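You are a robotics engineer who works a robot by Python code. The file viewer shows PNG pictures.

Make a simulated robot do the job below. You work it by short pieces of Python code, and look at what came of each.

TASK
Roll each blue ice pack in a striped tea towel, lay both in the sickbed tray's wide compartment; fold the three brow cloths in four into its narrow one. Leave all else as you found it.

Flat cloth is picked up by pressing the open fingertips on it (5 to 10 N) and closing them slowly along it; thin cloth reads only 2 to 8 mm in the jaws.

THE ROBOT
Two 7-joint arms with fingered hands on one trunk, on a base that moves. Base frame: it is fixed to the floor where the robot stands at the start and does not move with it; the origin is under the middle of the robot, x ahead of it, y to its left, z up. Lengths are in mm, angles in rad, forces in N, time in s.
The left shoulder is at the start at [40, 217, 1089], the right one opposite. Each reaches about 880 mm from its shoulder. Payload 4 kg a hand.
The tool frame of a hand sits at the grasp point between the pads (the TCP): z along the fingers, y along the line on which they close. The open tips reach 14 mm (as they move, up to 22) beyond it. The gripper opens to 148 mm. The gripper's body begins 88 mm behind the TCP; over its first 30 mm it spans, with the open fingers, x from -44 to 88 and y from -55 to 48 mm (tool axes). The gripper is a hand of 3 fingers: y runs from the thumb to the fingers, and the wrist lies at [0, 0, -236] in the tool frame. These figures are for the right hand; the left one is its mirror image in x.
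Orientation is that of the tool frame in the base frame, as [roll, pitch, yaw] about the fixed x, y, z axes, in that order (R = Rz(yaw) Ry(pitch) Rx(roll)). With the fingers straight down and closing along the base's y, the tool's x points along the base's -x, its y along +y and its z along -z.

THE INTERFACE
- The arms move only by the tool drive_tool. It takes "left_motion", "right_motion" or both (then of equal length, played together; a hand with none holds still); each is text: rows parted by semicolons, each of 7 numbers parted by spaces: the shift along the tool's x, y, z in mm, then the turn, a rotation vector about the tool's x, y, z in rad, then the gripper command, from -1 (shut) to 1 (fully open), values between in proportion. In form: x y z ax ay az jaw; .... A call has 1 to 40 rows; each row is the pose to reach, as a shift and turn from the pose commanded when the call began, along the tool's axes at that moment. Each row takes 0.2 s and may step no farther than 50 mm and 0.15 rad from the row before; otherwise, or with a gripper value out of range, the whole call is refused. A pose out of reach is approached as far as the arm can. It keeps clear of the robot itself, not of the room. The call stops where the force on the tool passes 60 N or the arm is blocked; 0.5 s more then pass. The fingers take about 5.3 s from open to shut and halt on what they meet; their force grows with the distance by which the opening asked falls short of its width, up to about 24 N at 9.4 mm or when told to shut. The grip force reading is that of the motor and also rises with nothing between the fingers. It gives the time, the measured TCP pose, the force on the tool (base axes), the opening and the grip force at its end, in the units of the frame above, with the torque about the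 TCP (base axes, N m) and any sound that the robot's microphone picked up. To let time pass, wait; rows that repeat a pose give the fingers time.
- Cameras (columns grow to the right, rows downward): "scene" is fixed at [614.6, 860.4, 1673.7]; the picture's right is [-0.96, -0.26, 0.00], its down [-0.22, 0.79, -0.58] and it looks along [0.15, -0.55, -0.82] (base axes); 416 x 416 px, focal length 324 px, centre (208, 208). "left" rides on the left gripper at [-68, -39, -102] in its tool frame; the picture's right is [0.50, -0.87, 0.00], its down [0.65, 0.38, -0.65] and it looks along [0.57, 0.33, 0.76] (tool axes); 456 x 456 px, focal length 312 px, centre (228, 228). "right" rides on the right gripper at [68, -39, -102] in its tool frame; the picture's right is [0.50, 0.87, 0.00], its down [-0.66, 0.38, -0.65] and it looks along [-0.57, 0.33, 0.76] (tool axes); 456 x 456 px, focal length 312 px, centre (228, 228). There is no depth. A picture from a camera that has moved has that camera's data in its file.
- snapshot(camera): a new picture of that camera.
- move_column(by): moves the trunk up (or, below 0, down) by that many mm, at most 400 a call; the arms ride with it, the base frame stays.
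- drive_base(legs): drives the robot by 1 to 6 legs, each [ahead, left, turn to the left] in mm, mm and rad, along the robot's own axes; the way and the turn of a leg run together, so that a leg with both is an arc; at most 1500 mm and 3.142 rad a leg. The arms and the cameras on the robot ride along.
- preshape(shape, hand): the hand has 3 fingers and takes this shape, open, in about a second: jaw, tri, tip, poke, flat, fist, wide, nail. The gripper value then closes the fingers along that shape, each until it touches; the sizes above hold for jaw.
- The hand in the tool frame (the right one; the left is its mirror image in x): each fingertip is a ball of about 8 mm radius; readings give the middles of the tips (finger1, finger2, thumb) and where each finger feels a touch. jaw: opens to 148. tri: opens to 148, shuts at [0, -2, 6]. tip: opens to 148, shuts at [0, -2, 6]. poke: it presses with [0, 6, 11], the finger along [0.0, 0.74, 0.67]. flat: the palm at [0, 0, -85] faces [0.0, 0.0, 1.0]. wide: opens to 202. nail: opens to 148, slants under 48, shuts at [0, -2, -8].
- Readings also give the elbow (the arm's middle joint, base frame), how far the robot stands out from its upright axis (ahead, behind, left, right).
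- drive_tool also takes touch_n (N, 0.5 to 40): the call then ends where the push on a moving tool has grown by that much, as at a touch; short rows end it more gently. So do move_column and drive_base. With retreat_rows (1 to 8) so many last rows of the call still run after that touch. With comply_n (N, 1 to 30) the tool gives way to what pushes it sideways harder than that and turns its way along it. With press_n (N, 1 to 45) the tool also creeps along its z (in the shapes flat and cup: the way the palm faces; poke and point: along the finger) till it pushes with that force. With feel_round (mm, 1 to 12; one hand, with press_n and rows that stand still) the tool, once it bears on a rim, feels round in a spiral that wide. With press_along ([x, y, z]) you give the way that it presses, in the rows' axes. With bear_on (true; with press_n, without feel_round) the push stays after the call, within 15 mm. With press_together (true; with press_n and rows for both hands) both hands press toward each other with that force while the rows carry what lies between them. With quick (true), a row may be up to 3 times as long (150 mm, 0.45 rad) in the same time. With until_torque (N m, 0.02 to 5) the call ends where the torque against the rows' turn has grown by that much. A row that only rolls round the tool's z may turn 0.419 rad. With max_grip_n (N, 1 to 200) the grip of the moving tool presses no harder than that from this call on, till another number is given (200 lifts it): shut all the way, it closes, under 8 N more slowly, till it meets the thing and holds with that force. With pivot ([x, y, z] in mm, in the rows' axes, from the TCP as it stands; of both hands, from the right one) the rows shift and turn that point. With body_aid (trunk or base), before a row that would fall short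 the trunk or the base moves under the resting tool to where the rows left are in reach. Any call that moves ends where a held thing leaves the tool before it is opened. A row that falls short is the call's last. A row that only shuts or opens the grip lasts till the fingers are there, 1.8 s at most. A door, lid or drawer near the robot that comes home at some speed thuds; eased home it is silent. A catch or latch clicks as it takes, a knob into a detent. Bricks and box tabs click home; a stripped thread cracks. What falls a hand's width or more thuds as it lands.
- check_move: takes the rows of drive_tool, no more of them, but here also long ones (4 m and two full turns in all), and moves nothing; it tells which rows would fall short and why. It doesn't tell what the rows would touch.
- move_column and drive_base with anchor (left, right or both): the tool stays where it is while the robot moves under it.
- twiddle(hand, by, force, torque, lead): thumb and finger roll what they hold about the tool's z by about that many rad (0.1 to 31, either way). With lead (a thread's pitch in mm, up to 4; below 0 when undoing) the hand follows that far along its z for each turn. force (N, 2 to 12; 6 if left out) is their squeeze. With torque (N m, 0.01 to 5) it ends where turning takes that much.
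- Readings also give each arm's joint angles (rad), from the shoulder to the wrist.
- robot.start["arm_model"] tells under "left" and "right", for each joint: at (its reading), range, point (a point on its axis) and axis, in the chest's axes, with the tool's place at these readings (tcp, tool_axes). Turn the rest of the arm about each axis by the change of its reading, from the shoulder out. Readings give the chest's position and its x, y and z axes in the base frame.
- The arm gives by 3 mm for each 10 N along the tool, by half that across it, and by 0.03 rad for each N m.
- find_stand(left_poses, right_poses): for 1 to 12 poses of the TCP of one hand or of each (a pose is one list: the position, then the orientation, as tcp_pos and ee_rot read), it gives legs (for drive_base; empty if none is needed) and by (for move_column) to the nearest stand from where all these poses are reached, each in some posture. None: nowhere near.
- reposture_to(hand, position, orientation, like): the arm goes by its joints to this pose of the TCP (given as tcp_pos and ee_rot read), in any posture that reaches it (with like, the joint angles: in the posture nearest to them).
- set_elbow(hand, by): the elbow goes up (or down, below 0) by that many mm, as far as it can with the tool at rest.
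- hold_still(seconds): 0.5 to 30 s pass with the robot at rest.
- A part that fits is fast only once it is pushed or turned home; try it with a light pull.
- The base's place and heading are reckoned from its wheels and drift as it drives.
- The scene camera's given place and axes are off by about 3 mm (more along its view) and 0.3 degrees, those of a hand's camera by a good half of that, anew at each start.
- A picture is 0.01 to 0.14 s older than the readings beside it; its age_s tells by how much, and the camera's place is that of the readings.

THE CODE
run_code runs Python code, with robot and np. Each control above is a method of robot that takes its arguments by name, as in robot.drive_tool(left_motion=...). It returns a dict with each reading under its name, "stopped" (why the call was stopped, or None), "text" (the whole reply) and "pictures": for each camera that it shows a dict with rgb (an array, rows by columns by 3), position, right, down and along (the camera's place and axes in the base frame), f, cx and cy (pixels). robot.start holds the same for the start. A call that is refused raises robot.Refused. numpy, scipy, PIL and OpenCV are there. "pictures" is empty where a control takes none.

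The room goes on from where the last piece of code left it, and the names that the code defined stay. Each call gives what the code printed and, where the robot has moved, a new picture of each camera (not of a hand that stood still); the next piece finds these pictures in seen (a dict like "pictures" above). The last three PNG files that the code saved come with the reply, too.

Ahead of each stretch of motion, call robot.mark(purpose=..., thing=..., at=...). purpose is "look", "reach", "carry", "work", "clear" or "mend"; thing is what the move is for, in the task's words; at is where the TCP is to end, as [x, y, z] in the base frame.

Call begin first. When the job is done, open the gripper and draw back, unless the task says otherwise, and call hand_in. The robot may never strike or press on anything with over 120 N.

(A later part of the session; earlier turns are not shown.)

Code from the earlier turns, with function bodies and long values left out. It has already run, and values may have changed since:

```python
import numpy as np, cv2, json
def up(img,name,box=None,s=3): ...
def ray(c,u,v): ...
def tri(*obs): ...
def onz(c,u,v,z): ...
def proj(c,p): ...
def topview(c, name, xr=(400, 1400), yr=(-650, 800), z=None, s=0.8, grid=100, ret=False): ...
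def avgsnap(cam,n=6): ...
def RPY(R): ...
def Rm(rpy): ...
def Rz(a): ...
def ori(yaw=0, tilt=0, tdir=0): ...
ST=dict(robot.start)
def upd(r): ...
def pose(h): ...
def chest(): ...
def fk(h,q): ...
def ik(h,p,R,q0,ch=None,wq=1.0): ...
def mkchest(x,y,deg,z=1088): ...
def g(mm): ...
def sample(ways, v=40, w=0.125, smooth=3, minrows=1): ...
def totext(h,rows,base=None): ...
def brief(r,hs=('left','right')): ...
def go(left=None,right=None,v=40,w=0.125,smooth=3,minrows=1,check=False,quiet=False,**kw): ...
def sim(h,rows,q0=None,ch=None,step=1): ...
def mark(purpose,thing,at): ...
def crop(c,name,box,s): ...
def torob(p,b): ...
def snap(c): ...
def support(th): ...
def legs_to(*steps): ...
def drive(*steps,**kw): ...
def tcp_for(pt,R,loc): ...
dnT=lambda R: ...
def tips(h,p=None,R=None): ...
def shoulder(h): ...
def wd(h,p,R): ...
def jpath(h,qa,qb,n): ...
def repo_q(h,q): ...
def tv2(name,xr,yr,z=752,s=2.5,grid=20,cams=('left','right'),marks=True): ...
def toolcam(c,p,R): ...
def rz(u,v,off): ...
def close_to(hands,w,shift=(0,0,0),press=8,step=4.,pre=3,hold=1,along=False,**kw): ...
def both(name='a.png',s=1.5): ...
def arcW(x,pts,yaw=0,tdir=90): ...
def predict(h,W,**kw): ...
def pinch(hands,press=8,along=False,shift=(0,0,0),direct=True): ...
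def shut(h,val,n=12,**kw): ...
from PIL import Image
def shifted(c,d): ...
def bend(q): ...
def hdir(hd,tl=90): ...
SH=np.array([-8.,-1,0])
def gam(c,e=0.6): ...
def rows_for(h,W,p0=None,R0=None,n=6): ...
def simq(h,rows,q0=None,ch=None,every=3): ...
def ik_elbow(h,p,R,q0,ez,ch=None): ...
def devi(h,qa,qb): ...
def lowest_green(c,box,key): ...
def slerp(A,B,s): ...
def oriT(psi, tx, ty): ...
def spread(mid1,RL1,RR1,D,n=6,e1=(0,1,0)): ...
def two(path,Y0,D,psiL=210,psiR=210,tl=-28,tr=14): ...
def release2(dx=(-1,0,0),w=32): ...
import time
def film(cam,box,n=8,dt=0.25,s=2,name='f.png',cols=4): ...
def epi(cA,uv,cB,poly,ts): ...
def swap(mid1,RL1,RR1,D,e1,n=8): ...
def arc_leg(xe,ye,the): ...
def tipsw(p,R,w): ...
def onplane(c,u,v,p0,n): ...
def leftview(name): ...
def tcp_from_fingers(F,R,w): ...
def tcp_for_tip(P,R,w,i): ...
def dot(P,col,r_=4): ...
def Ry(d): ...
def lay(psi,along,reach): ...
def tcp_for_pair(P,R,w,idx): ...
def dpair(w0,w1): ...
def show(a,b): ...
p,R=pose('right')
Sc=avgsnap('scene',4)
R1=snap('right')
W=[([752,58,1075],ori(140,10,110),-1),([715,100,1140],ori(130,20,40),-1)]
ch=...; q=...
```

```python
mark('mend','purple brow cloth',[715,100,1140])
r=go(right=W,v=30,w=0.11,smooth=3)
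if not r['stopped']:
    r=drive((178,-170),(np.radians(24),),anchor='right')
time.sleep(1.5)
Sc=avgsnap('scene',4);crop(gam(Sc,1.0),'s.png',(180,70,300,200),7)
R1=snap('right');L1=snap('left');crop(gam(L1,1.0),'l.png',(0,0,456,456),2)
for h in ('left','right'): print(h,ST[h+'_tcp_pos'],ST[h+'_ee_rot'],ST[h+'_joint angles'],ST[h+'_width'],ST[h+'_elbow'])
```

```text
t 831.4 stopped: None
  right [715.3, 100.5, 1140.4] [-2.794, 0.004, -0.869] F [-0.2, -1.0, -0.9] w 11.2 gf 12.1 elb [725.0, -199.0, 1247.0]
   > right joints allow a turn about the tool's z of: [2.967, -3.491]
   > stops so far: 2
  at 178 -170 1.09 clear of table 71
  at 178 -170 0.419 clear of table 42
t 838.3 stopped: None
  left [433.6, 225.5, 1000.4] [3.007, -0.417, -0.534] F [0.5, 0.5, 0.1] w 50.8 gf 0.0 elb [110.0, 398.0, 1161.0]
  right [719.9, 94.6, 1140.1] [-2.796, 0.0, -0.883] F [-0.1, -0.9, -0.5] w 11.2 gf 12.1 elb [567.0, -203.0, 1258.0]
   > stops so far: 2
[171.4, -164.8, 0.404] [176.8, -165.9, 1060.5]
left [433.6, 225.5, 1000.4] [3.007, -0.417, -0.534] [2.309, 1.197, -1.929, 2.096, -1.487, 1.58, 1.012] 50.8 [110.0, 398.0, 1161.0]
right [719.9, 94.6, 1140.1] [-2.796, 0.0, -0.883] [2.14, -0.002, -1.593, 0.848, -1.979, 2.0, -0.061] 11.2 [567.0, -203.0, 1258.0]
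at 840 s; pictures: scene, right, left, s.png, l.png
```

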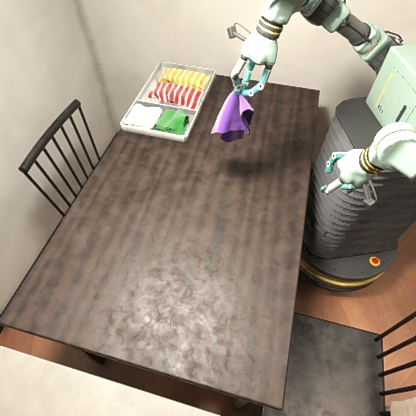

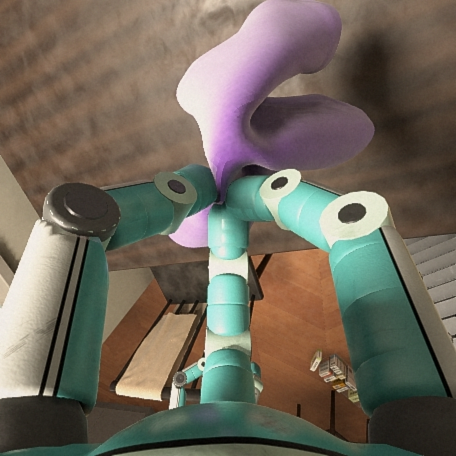

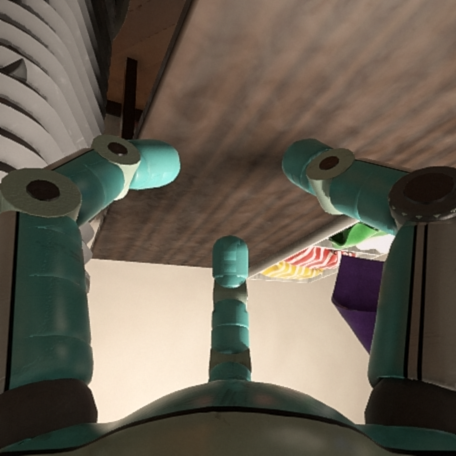

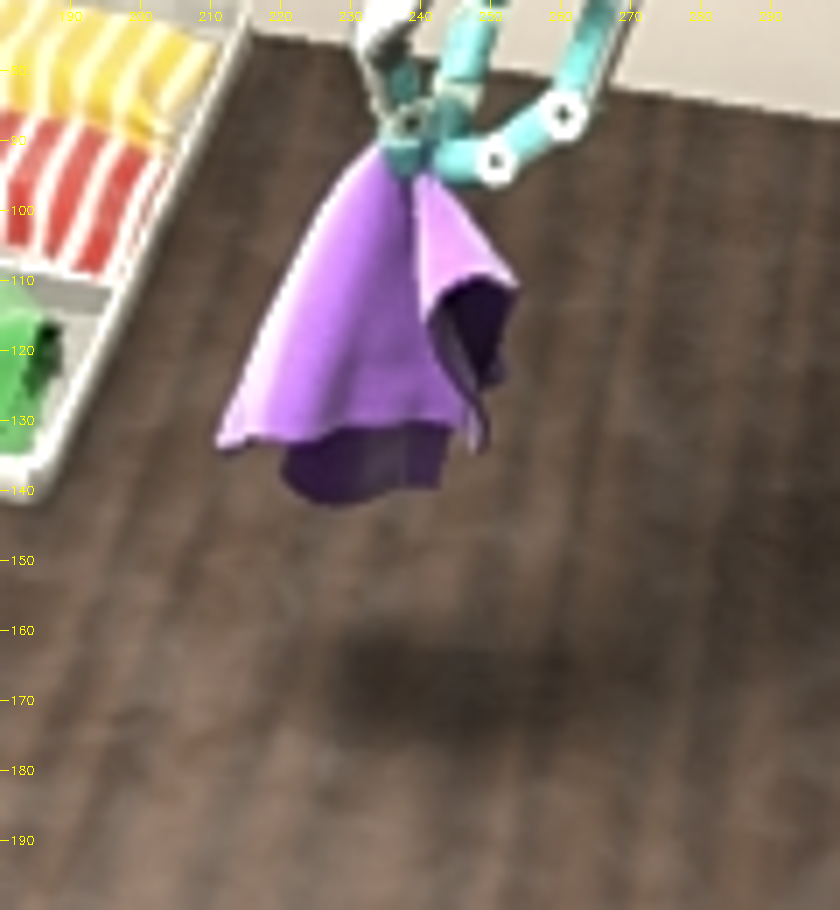

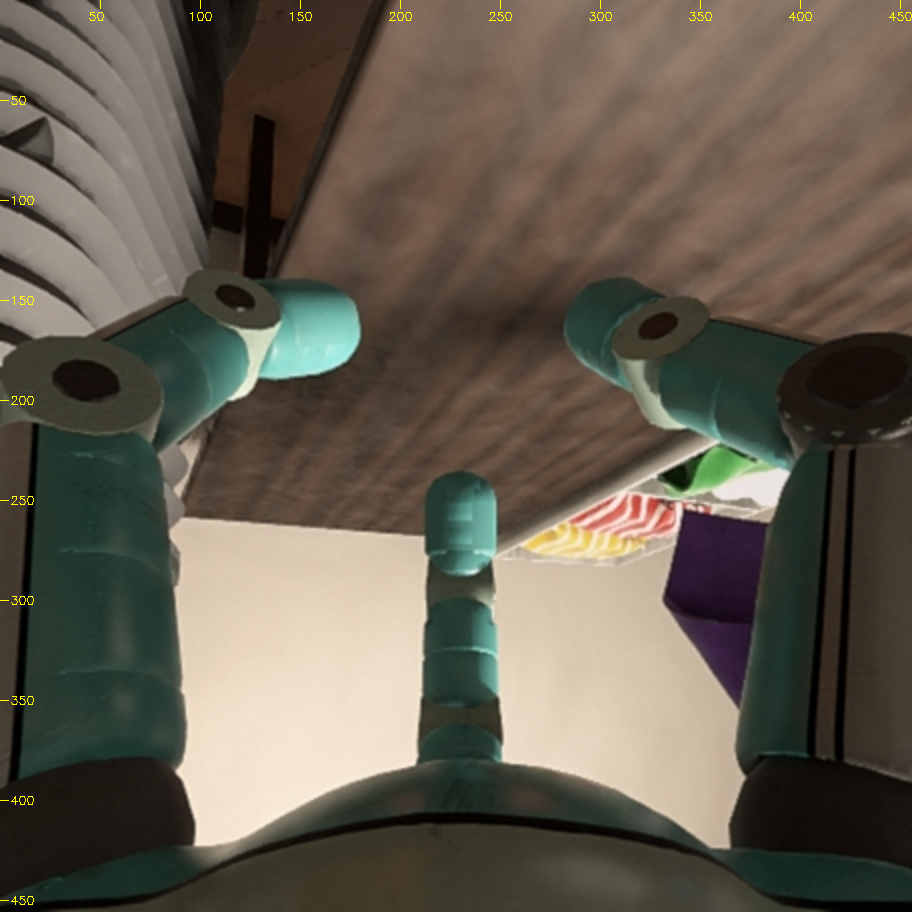

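```python
hd=-48;W=[([585,238,975],ori(hd+60,82,hd),g(42))];predict('left',W)
mark('reach','purple brow cloth',W[0][0])
r=go(left=W,v=30,smooth=3)
L1=avgsnap('left',3);crop(gam(L1,.8),'l.png',(60,0,400,260),3.2)
R1=avgsnap('right',2);crop(gam(R1,1.0),'r.png',(130,0,400,270),3.6)
Sc=avgsnap('scene',6);crop(gam(Sc,.9),'s.png',(200,80,270,150),12)
```

```text
left elbow end [ 149.  408. 1015.] min z [ 149.  408. 1015.] min y [ 111.  398. 1159.] max y 411.0 err 0.0 q [1.25, 1.16, -1.3, 1.68, -0.55, 0.87, -2.19]
t 845.2 stopped: None
  left [584.4, 238.3, 974.3] [-1.728, 0.518, -2.489] F [0.1, 2.2, 1.0] w 42.0 gf 0.0 elb [146.0, 408.0, 1017.0]
   > left joints allow a turn about the tool's z of: [1.047, -5.934]
   > stops so far: 2
at 845 s; pictures: scene, left, l.png, r.png, s.png
```

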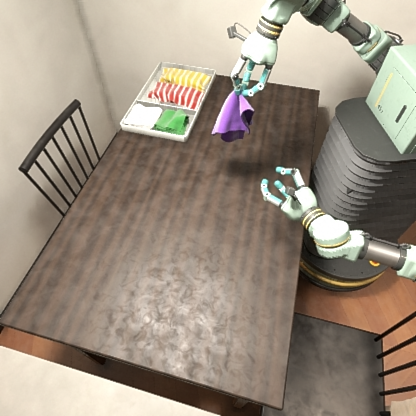

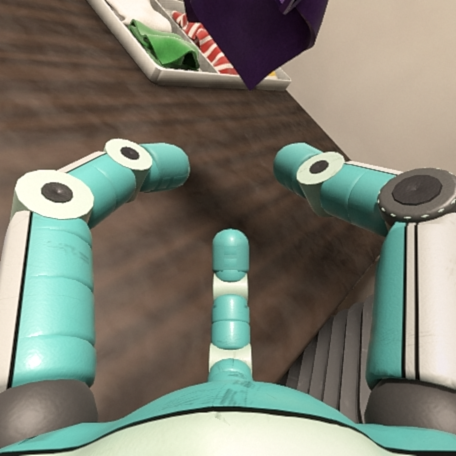

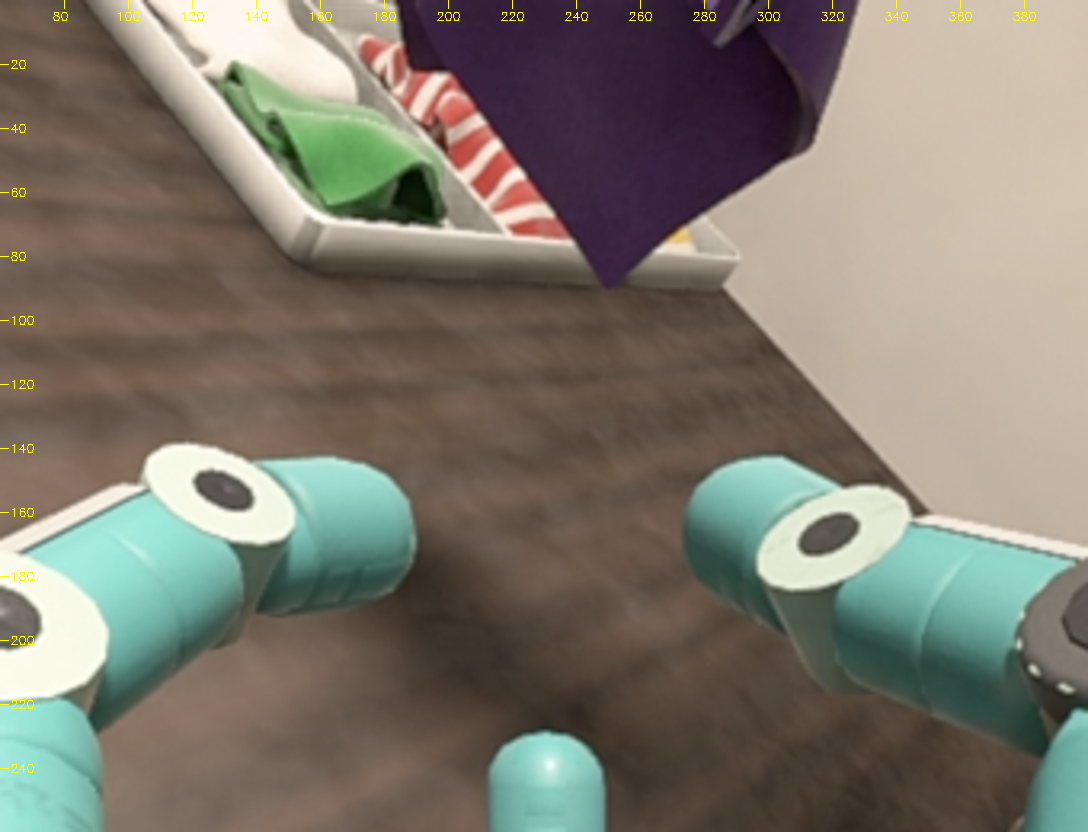

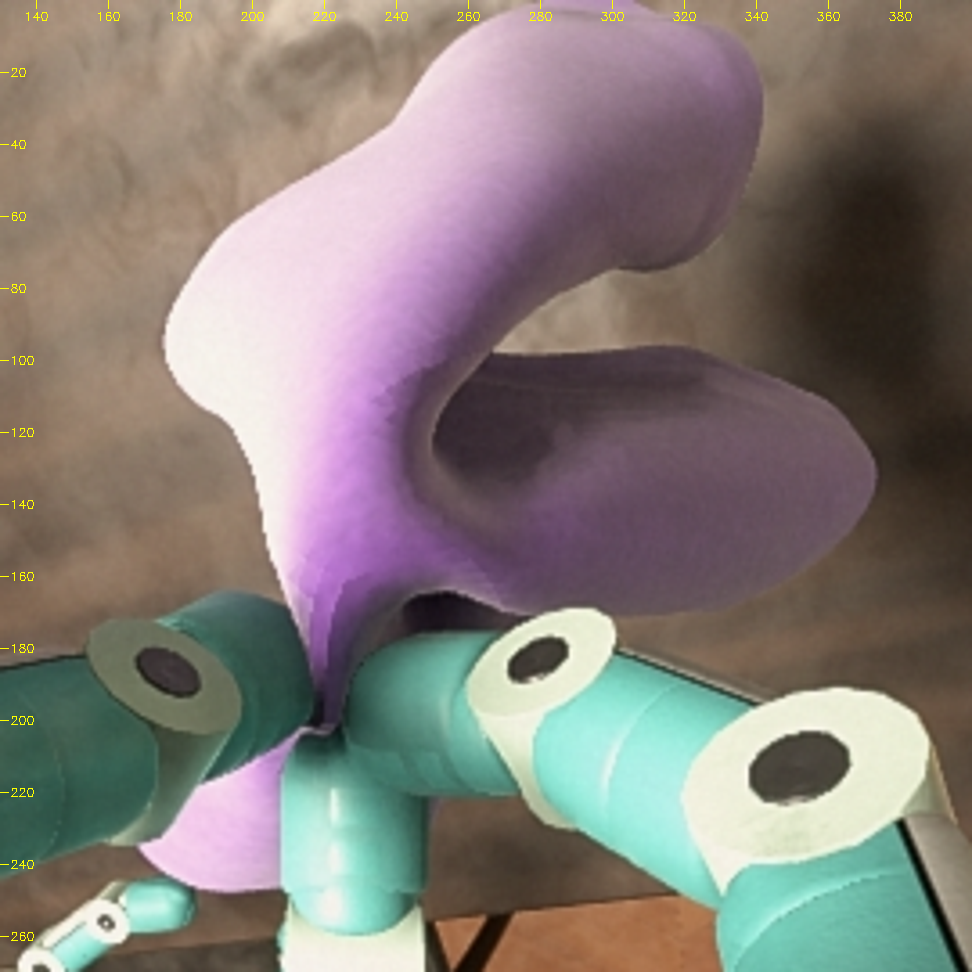

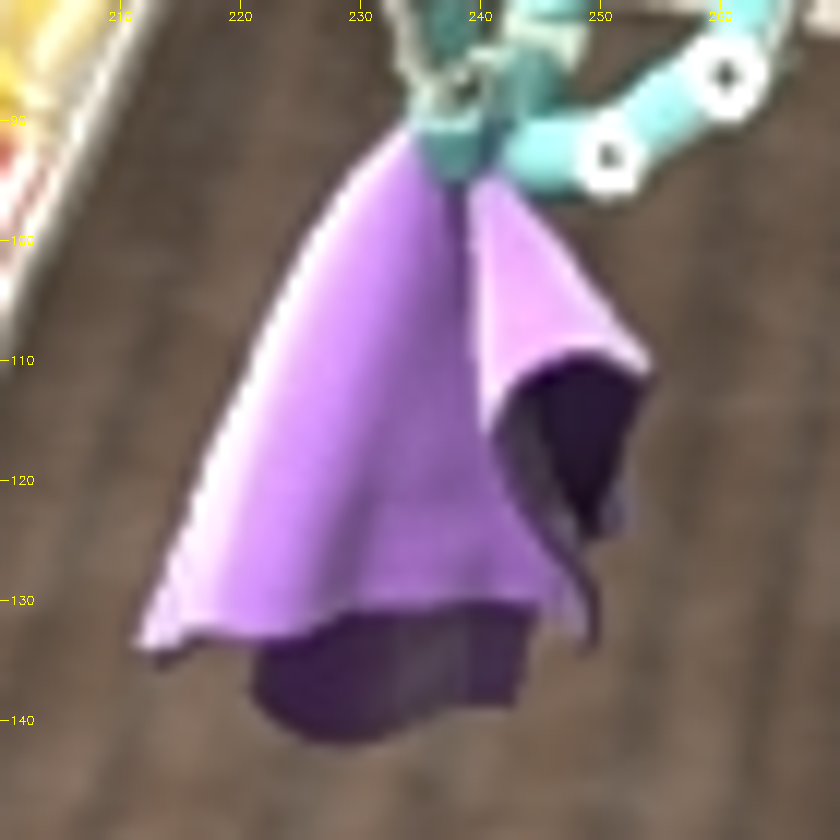

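```python
Ss=shifted(Sc,SH);pR,RR=pose('right');pL,RL=pose('left')
print(np.round(proj(Ss,pR),1))
for a,b in (((251,90),(243,139.5)),((284.5,14.5),(249,134)),((312,46),(252,123)),((251,90),(229,142))):
    k=tri((L1,*a),(Ss,*b));print(k,np.linalg.norm(k[0]-pR).round())
K=tri((L1,251,90),(Ss,243,139.5))[0]
# edges from the corner
for uv in ((230,60),(210,32),(200,20)):
    print(uv,epi(L1,uv,Ss,[(243,139.5),(236,139.5),(229,142),(224,141),(221,137),(222,133)],np.arange(150,450,.5)))
for uv in ((270,74),(290,60),(311,47)):
    print(uv,epi(L1,uv,Ss,[(243,139.5),(244.5,130),(250,124)],np.arange(150,450,.5)))
```

```text
[242.3  89.7]
(array([703.8,  67.2, 941.2]), [2.6, 2.6]) 202.0
(array([ 681.9,  121.1, 1015.7]), [1.5, 1.5]) 133.0
(array([ 684.1,   53.7, 1001.4]), [1.6, 1.6]) 149.0
(array([737.8,  43.1, 916.6]), [23.1, 23.1]) 230.0
(230, 60) (array([720.1,  93.1, 958.1]), np.float64(0.0))
(210, 32) (array([732.4, 117.2, 971. ]), np.float64(0.0))
(200, 20) (array([773.4,  87.4, 960.1]), np.float64(0.0))
(270, 74) (array([707.1,  42.3, 957.7]), np.float64(0.0))
(290, 60) (array([696.1,  45.6, 980.3]), np.float64(0.0))
(311, 47) (array([ 683.6,   51.9, 1000.8]), np.float64(3.0))
at 845 s; pictures: none, as the robot has not moved
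```

```python
L1=avgsnap('left',8)
def stretch(c,lo,hi):
    d=dict(c);d['rgb']=np.clip((c['rgb'].astype(float)-lo)/(hi-lo)*255,0,255).astype(np.uint8);return d
crop(stretch(L1,10,110),'l.png',(170,0,340,100),6)
Sc=avgsnap('scene',10);crop(stretch(Sc,10,130),'s.png',(205,100,260,148),18)
```

```text
at 845 s; pictures: l.png, s.png
```

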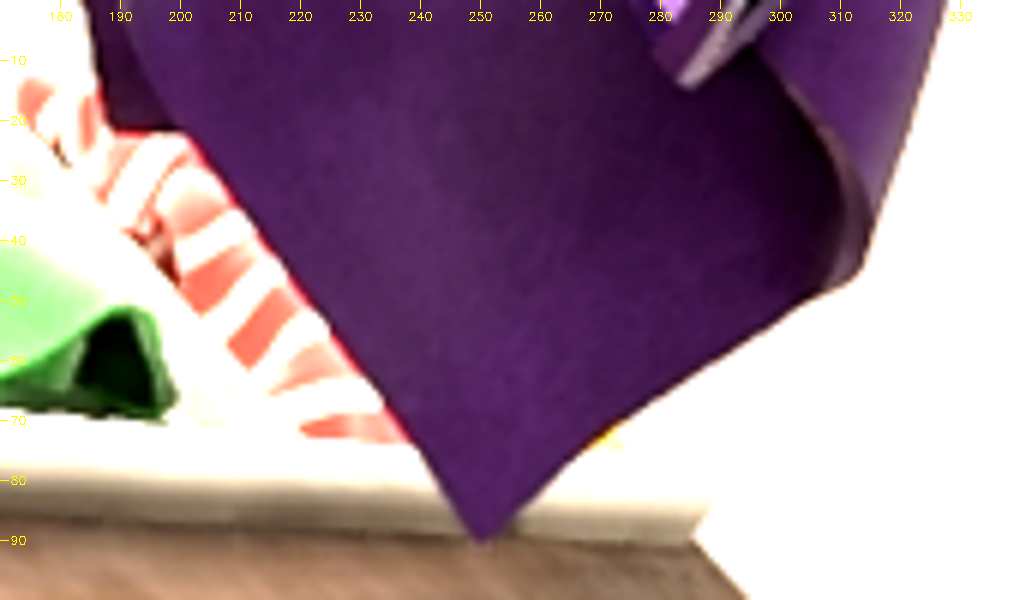

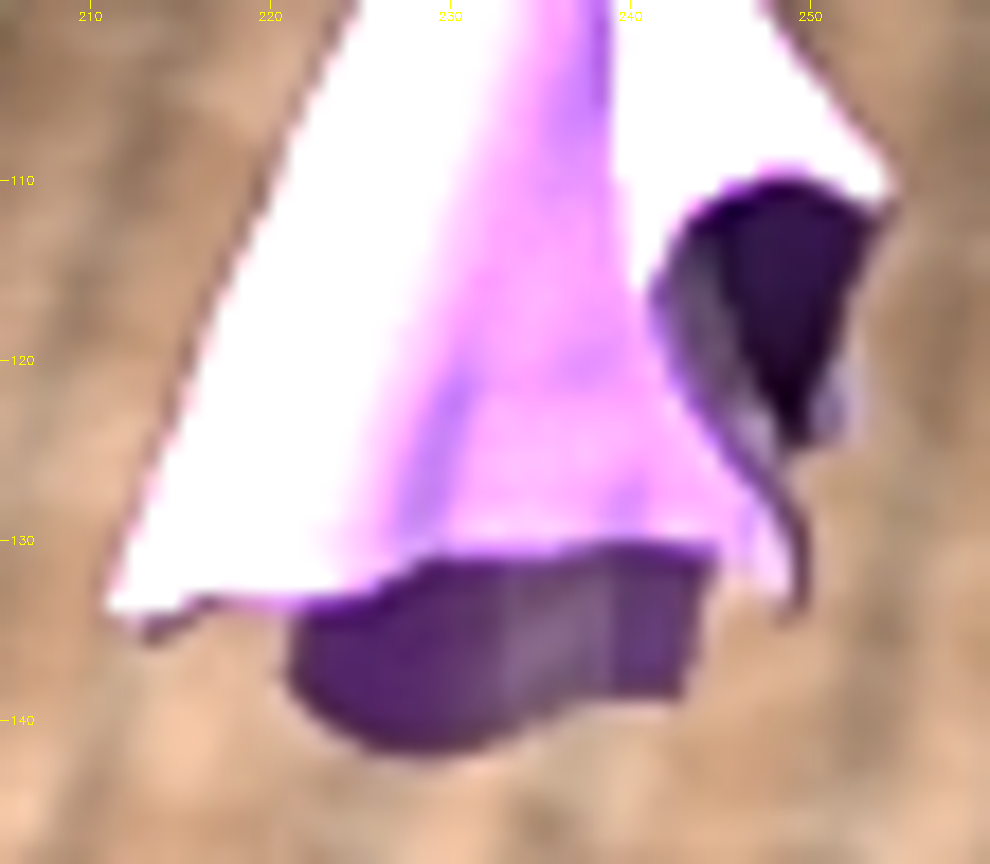

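```python
Ss=shifted(Sc,SH)
N1=tri((L1,284.5,14.5),(Ss,249.3,134.5));print(N1)
print('R1 proj of N1',np.round(proj(R1,N1[0])),'K',np.round(proj(R1,K)))
print(tri((R1,167,235),(Ss,254.5,111)))
print(tri((R1,176,95),(Ss,226,132)))
for uv in ((290,8),(296,1)): print(uv,epi(L1,uv,Ss,[(249.5,134),(249.7,129),(246,125),(243,121),(241,116)],np.arange(150,450,.5)))
for uv in ((281,8),(276,1)): print(uv,epi(L1,uv,Ss,[(249,134.5),(247,132.5),(244,130.5),(236,130.5),(228,131.5)],np.arange(150,450,.5)))
for hd in (-10,-20,-30):
    tl=80;RG=ori(hd+60,tl,hd);d=hdir(hd,tl);G=N1[0]+[10,0,10]
    predict('left',[(G-70*d,RG,g(36)),(G,RG,g(36))])
```

```text
(array([ 680.5,  123.4, 1016. ]), [1.6, 1.6])
R1 proj of N1 [254. 191.] K [322. 125.]
(array([ 686.2,  146.9, 1113.2]), [12.6, 12.6])
(array([ 757.7,  150.6, 1031.9]), [10.6, 10.6])
(290, 8) (array([ 708.9,   71.8, 1013.5]), np.float64(0.0))
(296, 1) (array([ 684.5,  110.7, 1024.9]), np.float64(0.0))
(281, 8) (array([ 681.2,  127.3, 1018.9]), np.float64(0.4))
(276, 1) (array([ 692.4,  119. , 1018.2]), np.float64(0.0))
left elbow end [293. 340. 922.] min z [253. 350. 903.] min y [293. 340. 922.] max y 411.0 err 16.4 q [1.02, 0.65, -0.76, 2.15, -2.83, 1.17, -0.2]
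left elbow end [270. 370. 970.] min z [270. 370. 970.] min y [270. 370. 970.] max y 411.0 err 0.1 q [1.18, 0.79, -1.01, 2.1, -2.63, 0.82, -0.05]
left elbow end [ 255.  387. 1033.] min z [ 149.  409. 1018.] min y [ 255.  387. 1033.] max y 410.0 err 0.1 q [1.44, 0.88, -1.37, 1.97, -2.16, 0.39, -0.16]
at 845 s; pictures: none, as the robot has not moved
```

```python
C=np.array([725,85,1095.]);Np=C+Rz(np.radians(-32))@(N1[0]-pR);print(Np)
hd,tl=-48,80;RG=ori(hd+60,tl,hd);d=hdir(hd,tl);G=Np+10*hdir(hd)+[0,0,8]
WR=[(C,ori(98,19,12),-1)];WL=[(G-85*d,RG,g(38))]
predict('right',WR);predict('left',WL+[(G,RG,g(38))])
mark('reach','purple brow cloth',G)
r=go(left=WL,right=WR,v=18,w=0.07,smooth=4)
time.sleep(2)
L2=avgsnap('left',4);crop(gam(L2,.7),'l.png',(100,0,380,260),4);print(np.round(proj(L2,Np)))
Sc=avgsnap('scene',6);crop(gam(Sc,.9),'s.png',(200,85,280,165),11)
```

```text
[706.8803927  130.16480744 970.7       ]
right elbow end [ 571. -187. 1238.] min z [ 571. -187. 1238.] min y [ 567. -197. 1254.] max y -187.0 err 0.0 q [2.09, -0.04, -1.65, 0.9, -2.1, 2.06, 0.49]
left elbow end [ 289.  371. 1022.] min z [ 157.  408. 1016.] min y [ 289.  371. 1022.] max y 408.0 err 0.0 q [1.42, 0.78, -1.46, 1.57, -0.64, 0.56, -1.89]
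t 848.6 stopped: None
  left [658.1, 185.1, 993.7] [-1.77, 0.515, -2.508] F [-0.3, 2.3, 1.4] w 38.3 gf 0.0 elb [223.0, 397.0, 1032.0]
  right [725.1, 83.2, 1094.8] [-2.806, 0.021, -1.424] F [-0.7, -1.1, -0.2] w 11.2 gf 12.3 elb [573.0, -196.0, 1243.0]
   > left joints allow a turn about the tool's z of: [1.222, -5.934]
   > right joints allow a turn about the tool's z of: [2.793, -3.491]
   > stops so far: 2
[221. 146.]
at 851 s; pictures: scene, right, left, l.png, s.png
```

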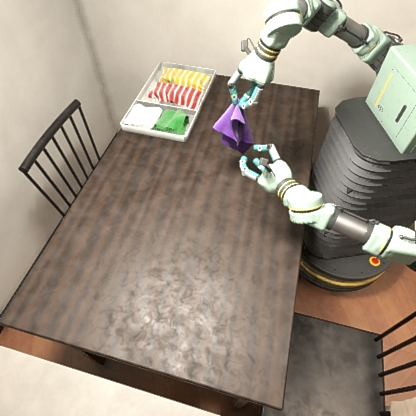

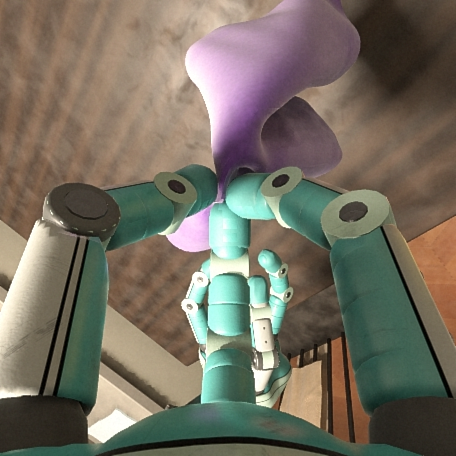

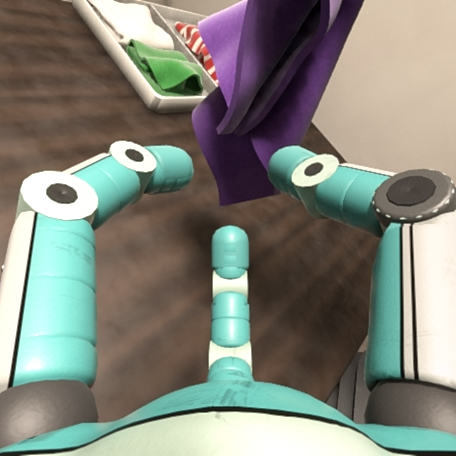

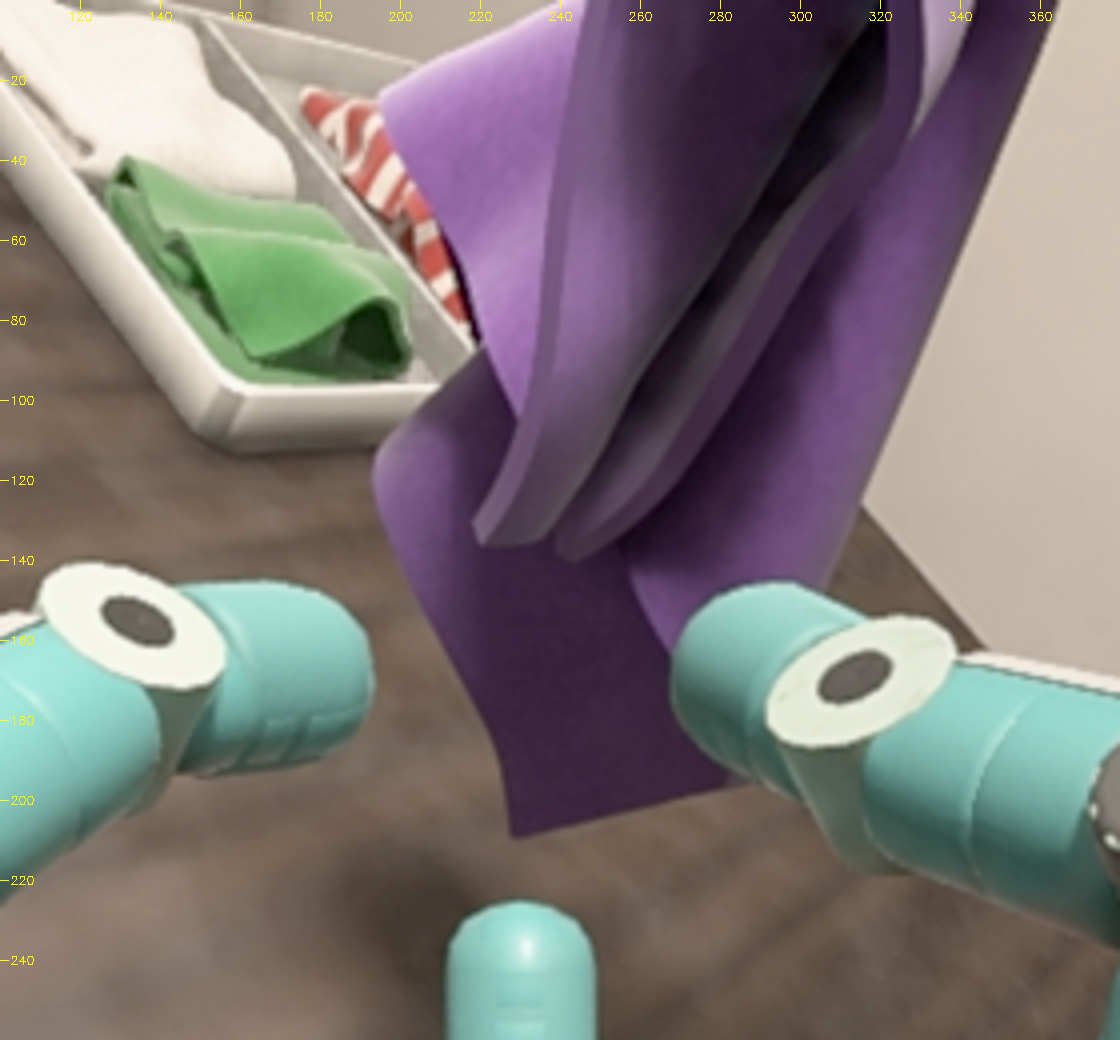

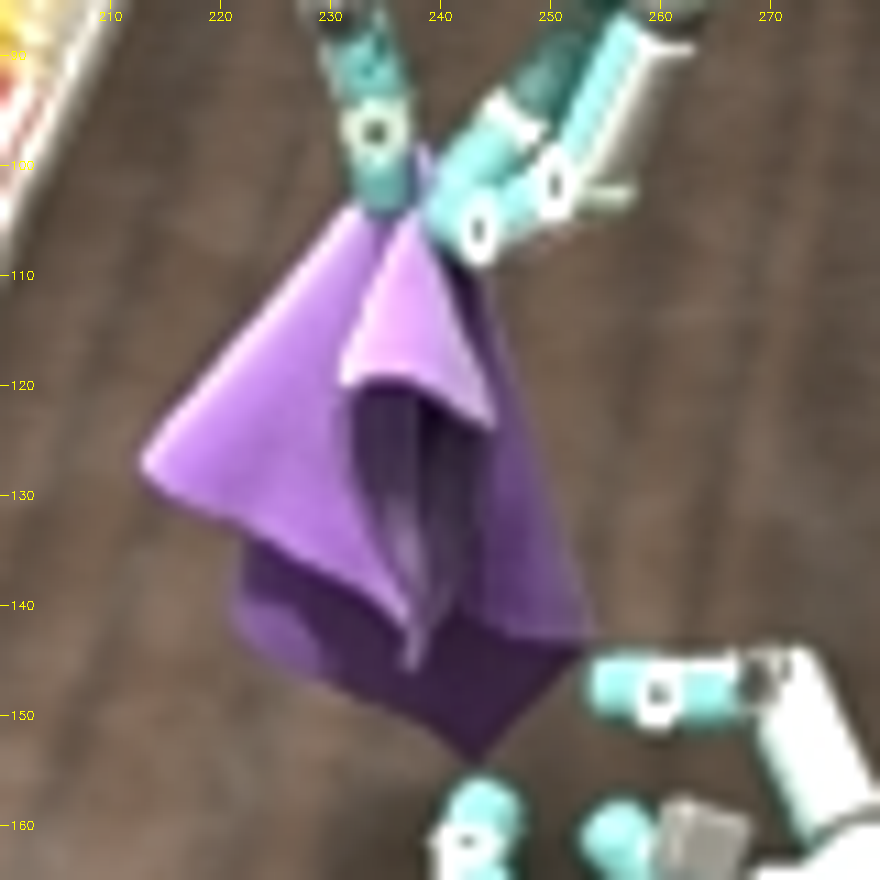

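```python
Ss=shifted(Sc,SH);pL,RL=pose('left');pR,RR=pose('right')
a=tri((L2,220,135),(Ss,237.3,146));print('N1',a,(RL.T@(a[0]-pL)).round(1),np.linalg.norm(a[0]-pR))
k=tri((L2,228,209.5),(Ss,243.2,154.7));print('K',k,(RL.T@(k[0]-pL)).round(1),np.linalg.norm(k[0]-pR))
o,dd=ray(L2,242,140)
for t in range(150,260,10):
    P=o+t*dd;print(t,P.round(),np.round(proj(Ss,P),1),np.linalg.norm(P-pR).round(),(RL.T@(P-pL)).round())
crop(stretch(Sc,10,150),'s.png',(222,115,258,158),24)
crop(stretch(L2,10,130),'l.png',(190,60,310,170),8)
```

```text
N1 (array([710.5, 135.9, 975.9]), [3.1, 3.1]) [-2.6  7.5 73.6] 130.8726862259654
K (array([694.8,  82.6, 893.5]), [5.4, 5.4]) [ 76.4  49.8 116.5] 203.5685142648538
150 [ 683.  160. 1004.] [245.9 145.5] 126.0 [-10. -13.  33.]
160 [687. 152. 999.] [245.  144.6] 124.0 [ -6. -11.  43.]
170 [691. 144. 994.] [244.2 143.8] 123.0 [ -2. -10.  52.]
180 [695. 136. 989.] [243.4 143.1] 122.0 [ 2. -8. 61.]
190 [698. 128. 984.] [242.5 142.3] 123.0 [ 6. -6. 70.]
200 [702. 121. 979.] [241.7 141.5] 124.0 [10. -4. 79.]
210 [706. 113. 974.] [241.  140.8] 126.0 [14. -3. 88.]
220 [709. 105. 969.] [240.2 140. ] 128.0 [17. -1. 97.]
230 [713.  97. 964.] [239.4 139.3] 132.0 [ 21.   1. 106.]
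240 [717.  89. 959.] [238.7 138.6] 136.0 [ 25.   3. 115.]
250 [721.  81. 954.] [237.9 137.9] 141.0 [ 29.   4. 124.]
at 851 s; pictures: s.png, l.png
```

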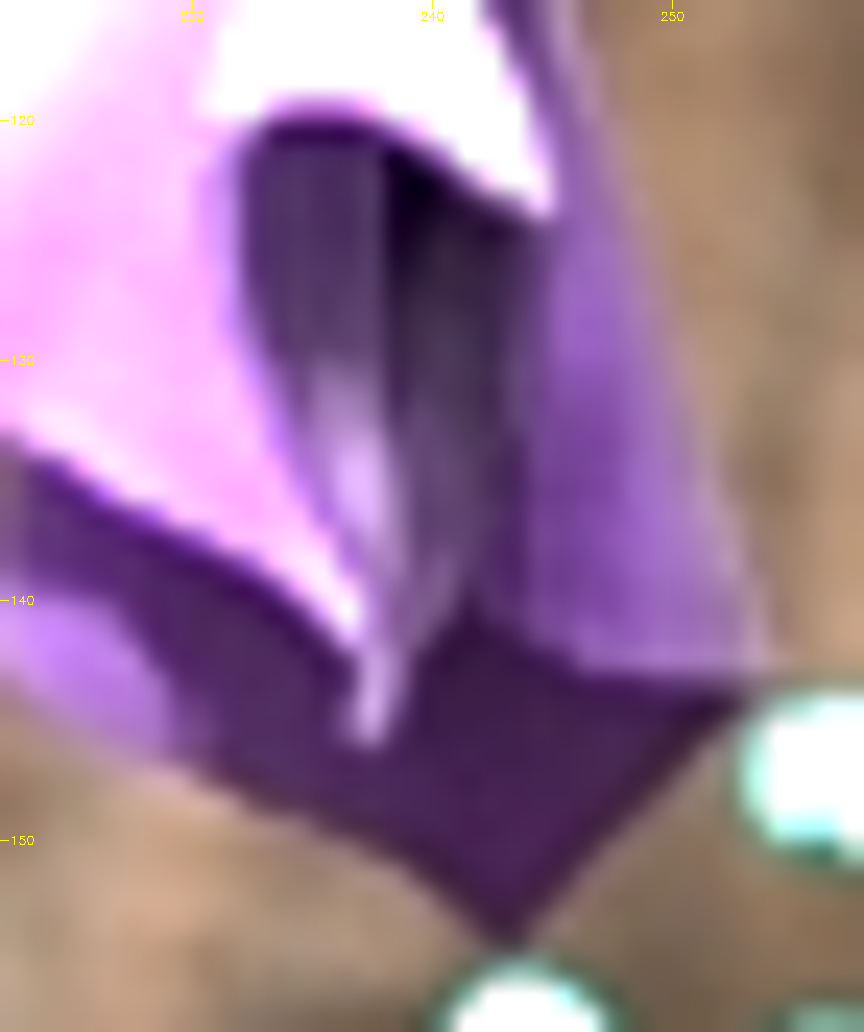

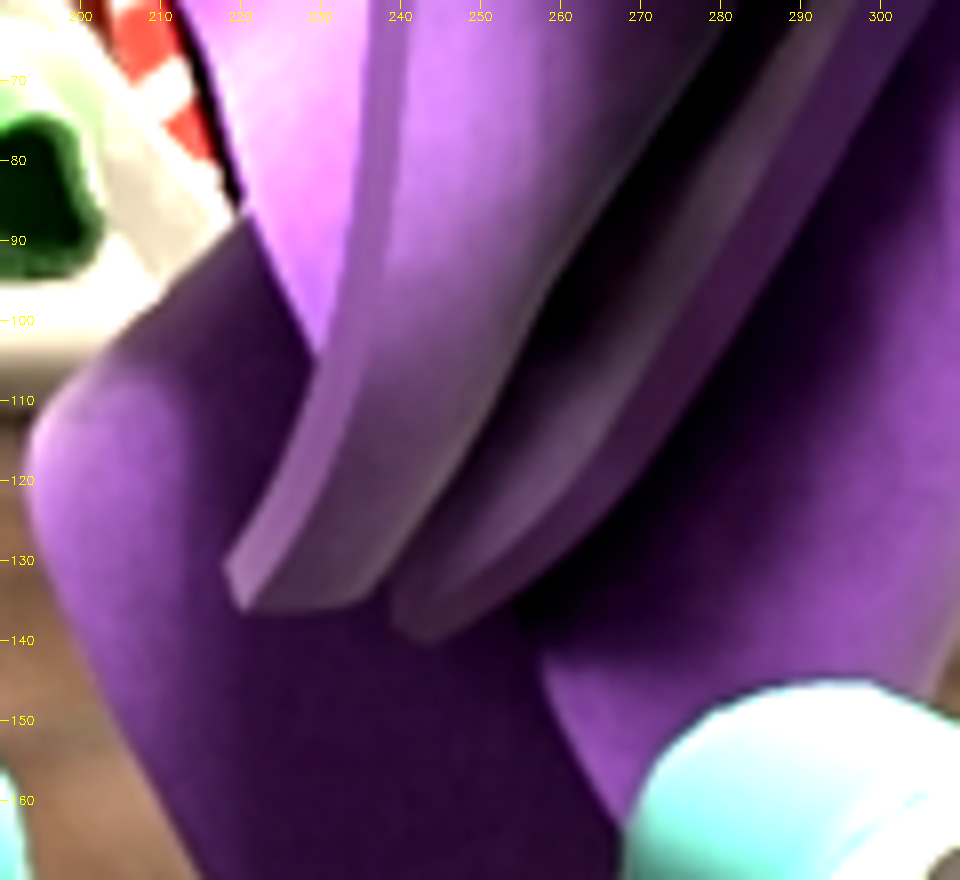

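```python
K=k[0]
for uv in ((245,205),(265,200.5),(283,196.5)):
    q=epi(L2,uv,Ss,[(243.2,154.7),(247,150),(253.5,143.5)],np.arange(150,450,.5));print(uv,q,(q[0]-K).round())
for uv in ((226,197),(223,185),(214,165),(203,143),(194,122)):
    q=epi(L2,uv,Ss,[(243.2,154.7),(238,151),(229,147),(222,143),(221,140)],np.arange(150,450,.5));print(uv,q,(q[0]-K).round())
print(tri((L2,194,23),(Ss,212.7,127)))
for ang,td,t in ((-60,-10,17),(-75,-20,15),(-75,-63,19),(-90,-20,15)):
    print(ang,td);predict('right',[([718,72,1128],ori(98+ang,t,td),-1)])
```

```text
(245, 205) (array([682.3,  86. , 921.3]), np.float64(0.0)) [-12.   3.  28.]
(265, 200.5) (array([672.6,  87.4, 940.5]), np.float64(0.0)) [-22.   5.  47.]
(283, 196.5) (array([663.2,  97.4, 961.6]), np.float64(1.5)) [-32.  15.  68.]
(226, 197) (array([718.2,  35.7, 866.2]), np.float64(3.1)) [ 23. -47. -27.]
(223, 185) (array([712.1,  76.7, 907.8]), np.float64(3.4)) [17. -6. 14.]
(214, 165) (array([793.1, -45.8, 813.2]), np.float64(2.5)) [  98. -128.  -80.]
(203, 143) (array([789.6,  14.7, 869.7]), np.float64(0.3)) [ 95. -68. -24.]
(194, 122) (array([779.4,  63.8, 915.3]), np.float64(0.1)) [ 85. -19.  22.]
(array([801.6,  91. , 989.6]), [0.9, 0.9])
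-60 -10
right elbow end [ 537. -150. 1251.] min z [ 572. -190. 1241.] min y [ 572. -190. 1241.] max y -150.0 err 0.0 q [2.15, -0.17, -1.72, 0.6, -2.19, 2.31, 1.19]
-75 -20
right elbow end [ 507. -105. 1232.] min z [ 507. -105. 1232.] min y [ 572. -189. 1241.] max y -105.0 err 0.0 q [2.12, -0.33, -1.84, 0.23, -2.22, 2.46, 1.13]
-75 -63
right elbow end [ 500.  -91. 1219.] min z [ 500.  -91. 1218.] min y [ 571. -188. 1241.] max y -91.0 err 36.2 q [2.09, -0.37, -1.76, 0.19, -2.7, 2.82, 0.77]
-90 -20
right elbow end [ 507. -104. 1231.] min z [ 507. -104. 1231.] min y [ 572. -190. 1241.] max y -104.0 err 0.0 q [2.12, -0.33, -1.81, 0.23, -2.26, 2.46, 1.39]
at 851 s; pictures: none, as the robot has not moved
```

```python
print(SH)
tl_=np.array(ST['left_fingertips']) if not isinstance(ST['left_fingertips'],dict) else np.array(list(ST['left_fingertips'].values()))
print(ST['left_fingertips'],ST['right_fingertips'])
from PIL import ImageDraw
def over(c,pts,box,s,name):
    im=Image.fromarray(c['rgb']).crop(box).resize(((box[2]-box[0])*s,(box[3]-box[1])*s),Image.BICUBIC);dr=ImageDraw.Draw(im)
    for P in pts:
        u,v=proj(c,P);rr=8*c['f']/np.linalg.norm(np.array(P)-c['position'])*s;x,y=(u-box[0])*s,(v-box[1])*s
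        dr.ellipse([x-rr,y-rr,x+rr,y+rr],outline=(255,0,0))
    im.save(name)
pts=list(tips('left'))+list(tips('right'))
over(Ss,pts,(220,90,280,175),12,'s.png')
over(L2,list(tips('left')),(100,100,350,300),4,'l.png')
```

```text
[-8. -1.  0.]
[[-23.5, 14.7, 6.4], [23.1, 12.8, 6.4], [-0.8, -27.2, 5.8]] [[6.2, 3.8, 2.1], [-6.1, 3.1, 2.1], [-0.1, -12.7, 4.9]]
at 851 s; pictures: s.png, l.png
```

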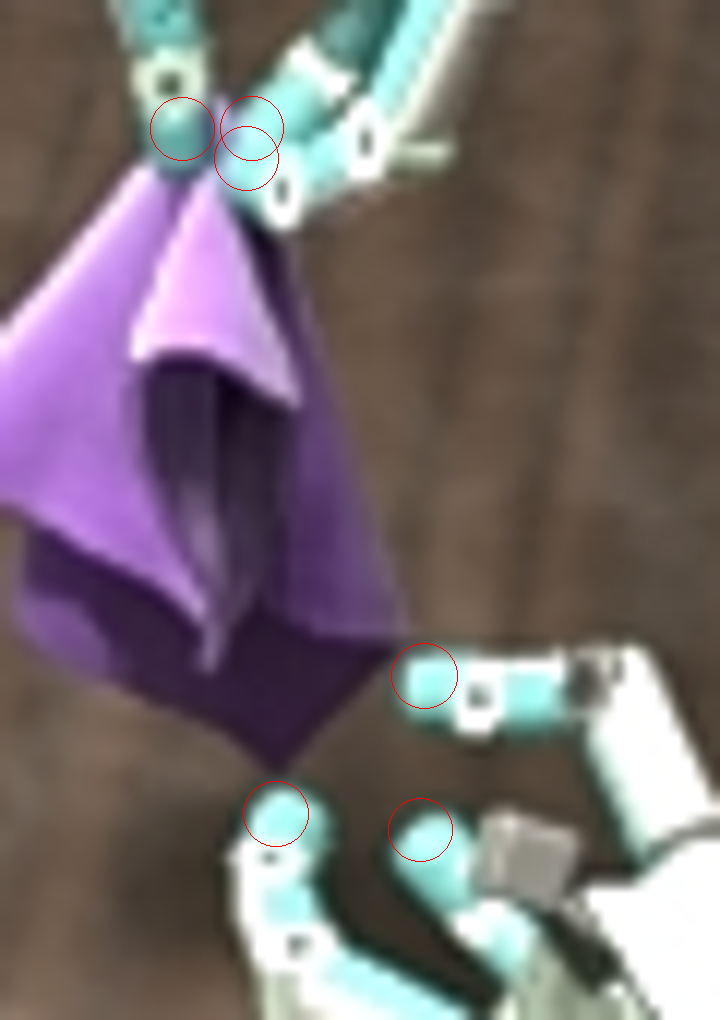

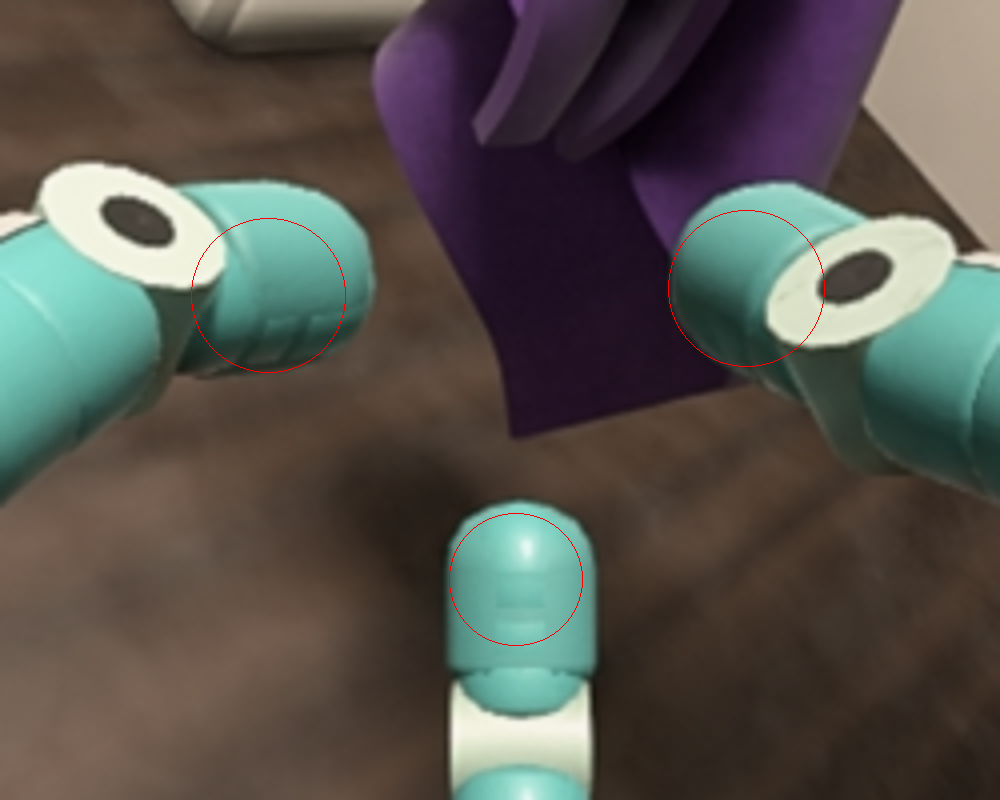

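```python
K=np.array([697,78,894.]);hd,tl=-42,78;RG=ori(hd+60,tl,hd);d=hdir(hd,tl);G=K+[3,-2,13]
W=[(G-88*d+[4,10,22],slerp(RL,RG,.6),g(38)),(G-58*d,RG,g(36))]
predict('left',W+[(G,RG,g(36))])
mark('reach','purple brow cloth',G)
r=go(left=W,v=22,smooth=3)
L3=avgsnap('left',4);crop(gam(L3,.7),'l.png',(100,0,380,260),4);print(np.round(proj(L3,K)))
Sc=avgsnap('scene',6);crop(gam(Sc,.9),'s.png',(200,95,280,175),11)
```

```text
left elbow end [ 291.  368. 1008.] min z [ 291.  368. 1008.] min y [ 291.  368. 1008.] max y 398.0 err 0.0 q [1.39, 0.77, -1.64, 1.78, -0.61, 0.12, -1.74]
t 852.9 stopped: None
  left [658.1, 114.4, 919.4] [-1.815, 0.517, -2.424] F [0.4, 2.4, 1.0] w 36.5 gf 0.1 elb [237.0, 391.0, 1016.0]
   > left joints allow a turn about the tool's z of: [1.745, -6.283]
   > stops so far: 2
[218. 166.]
at 853 s; pictures: scene, left, l.png, s.png
```

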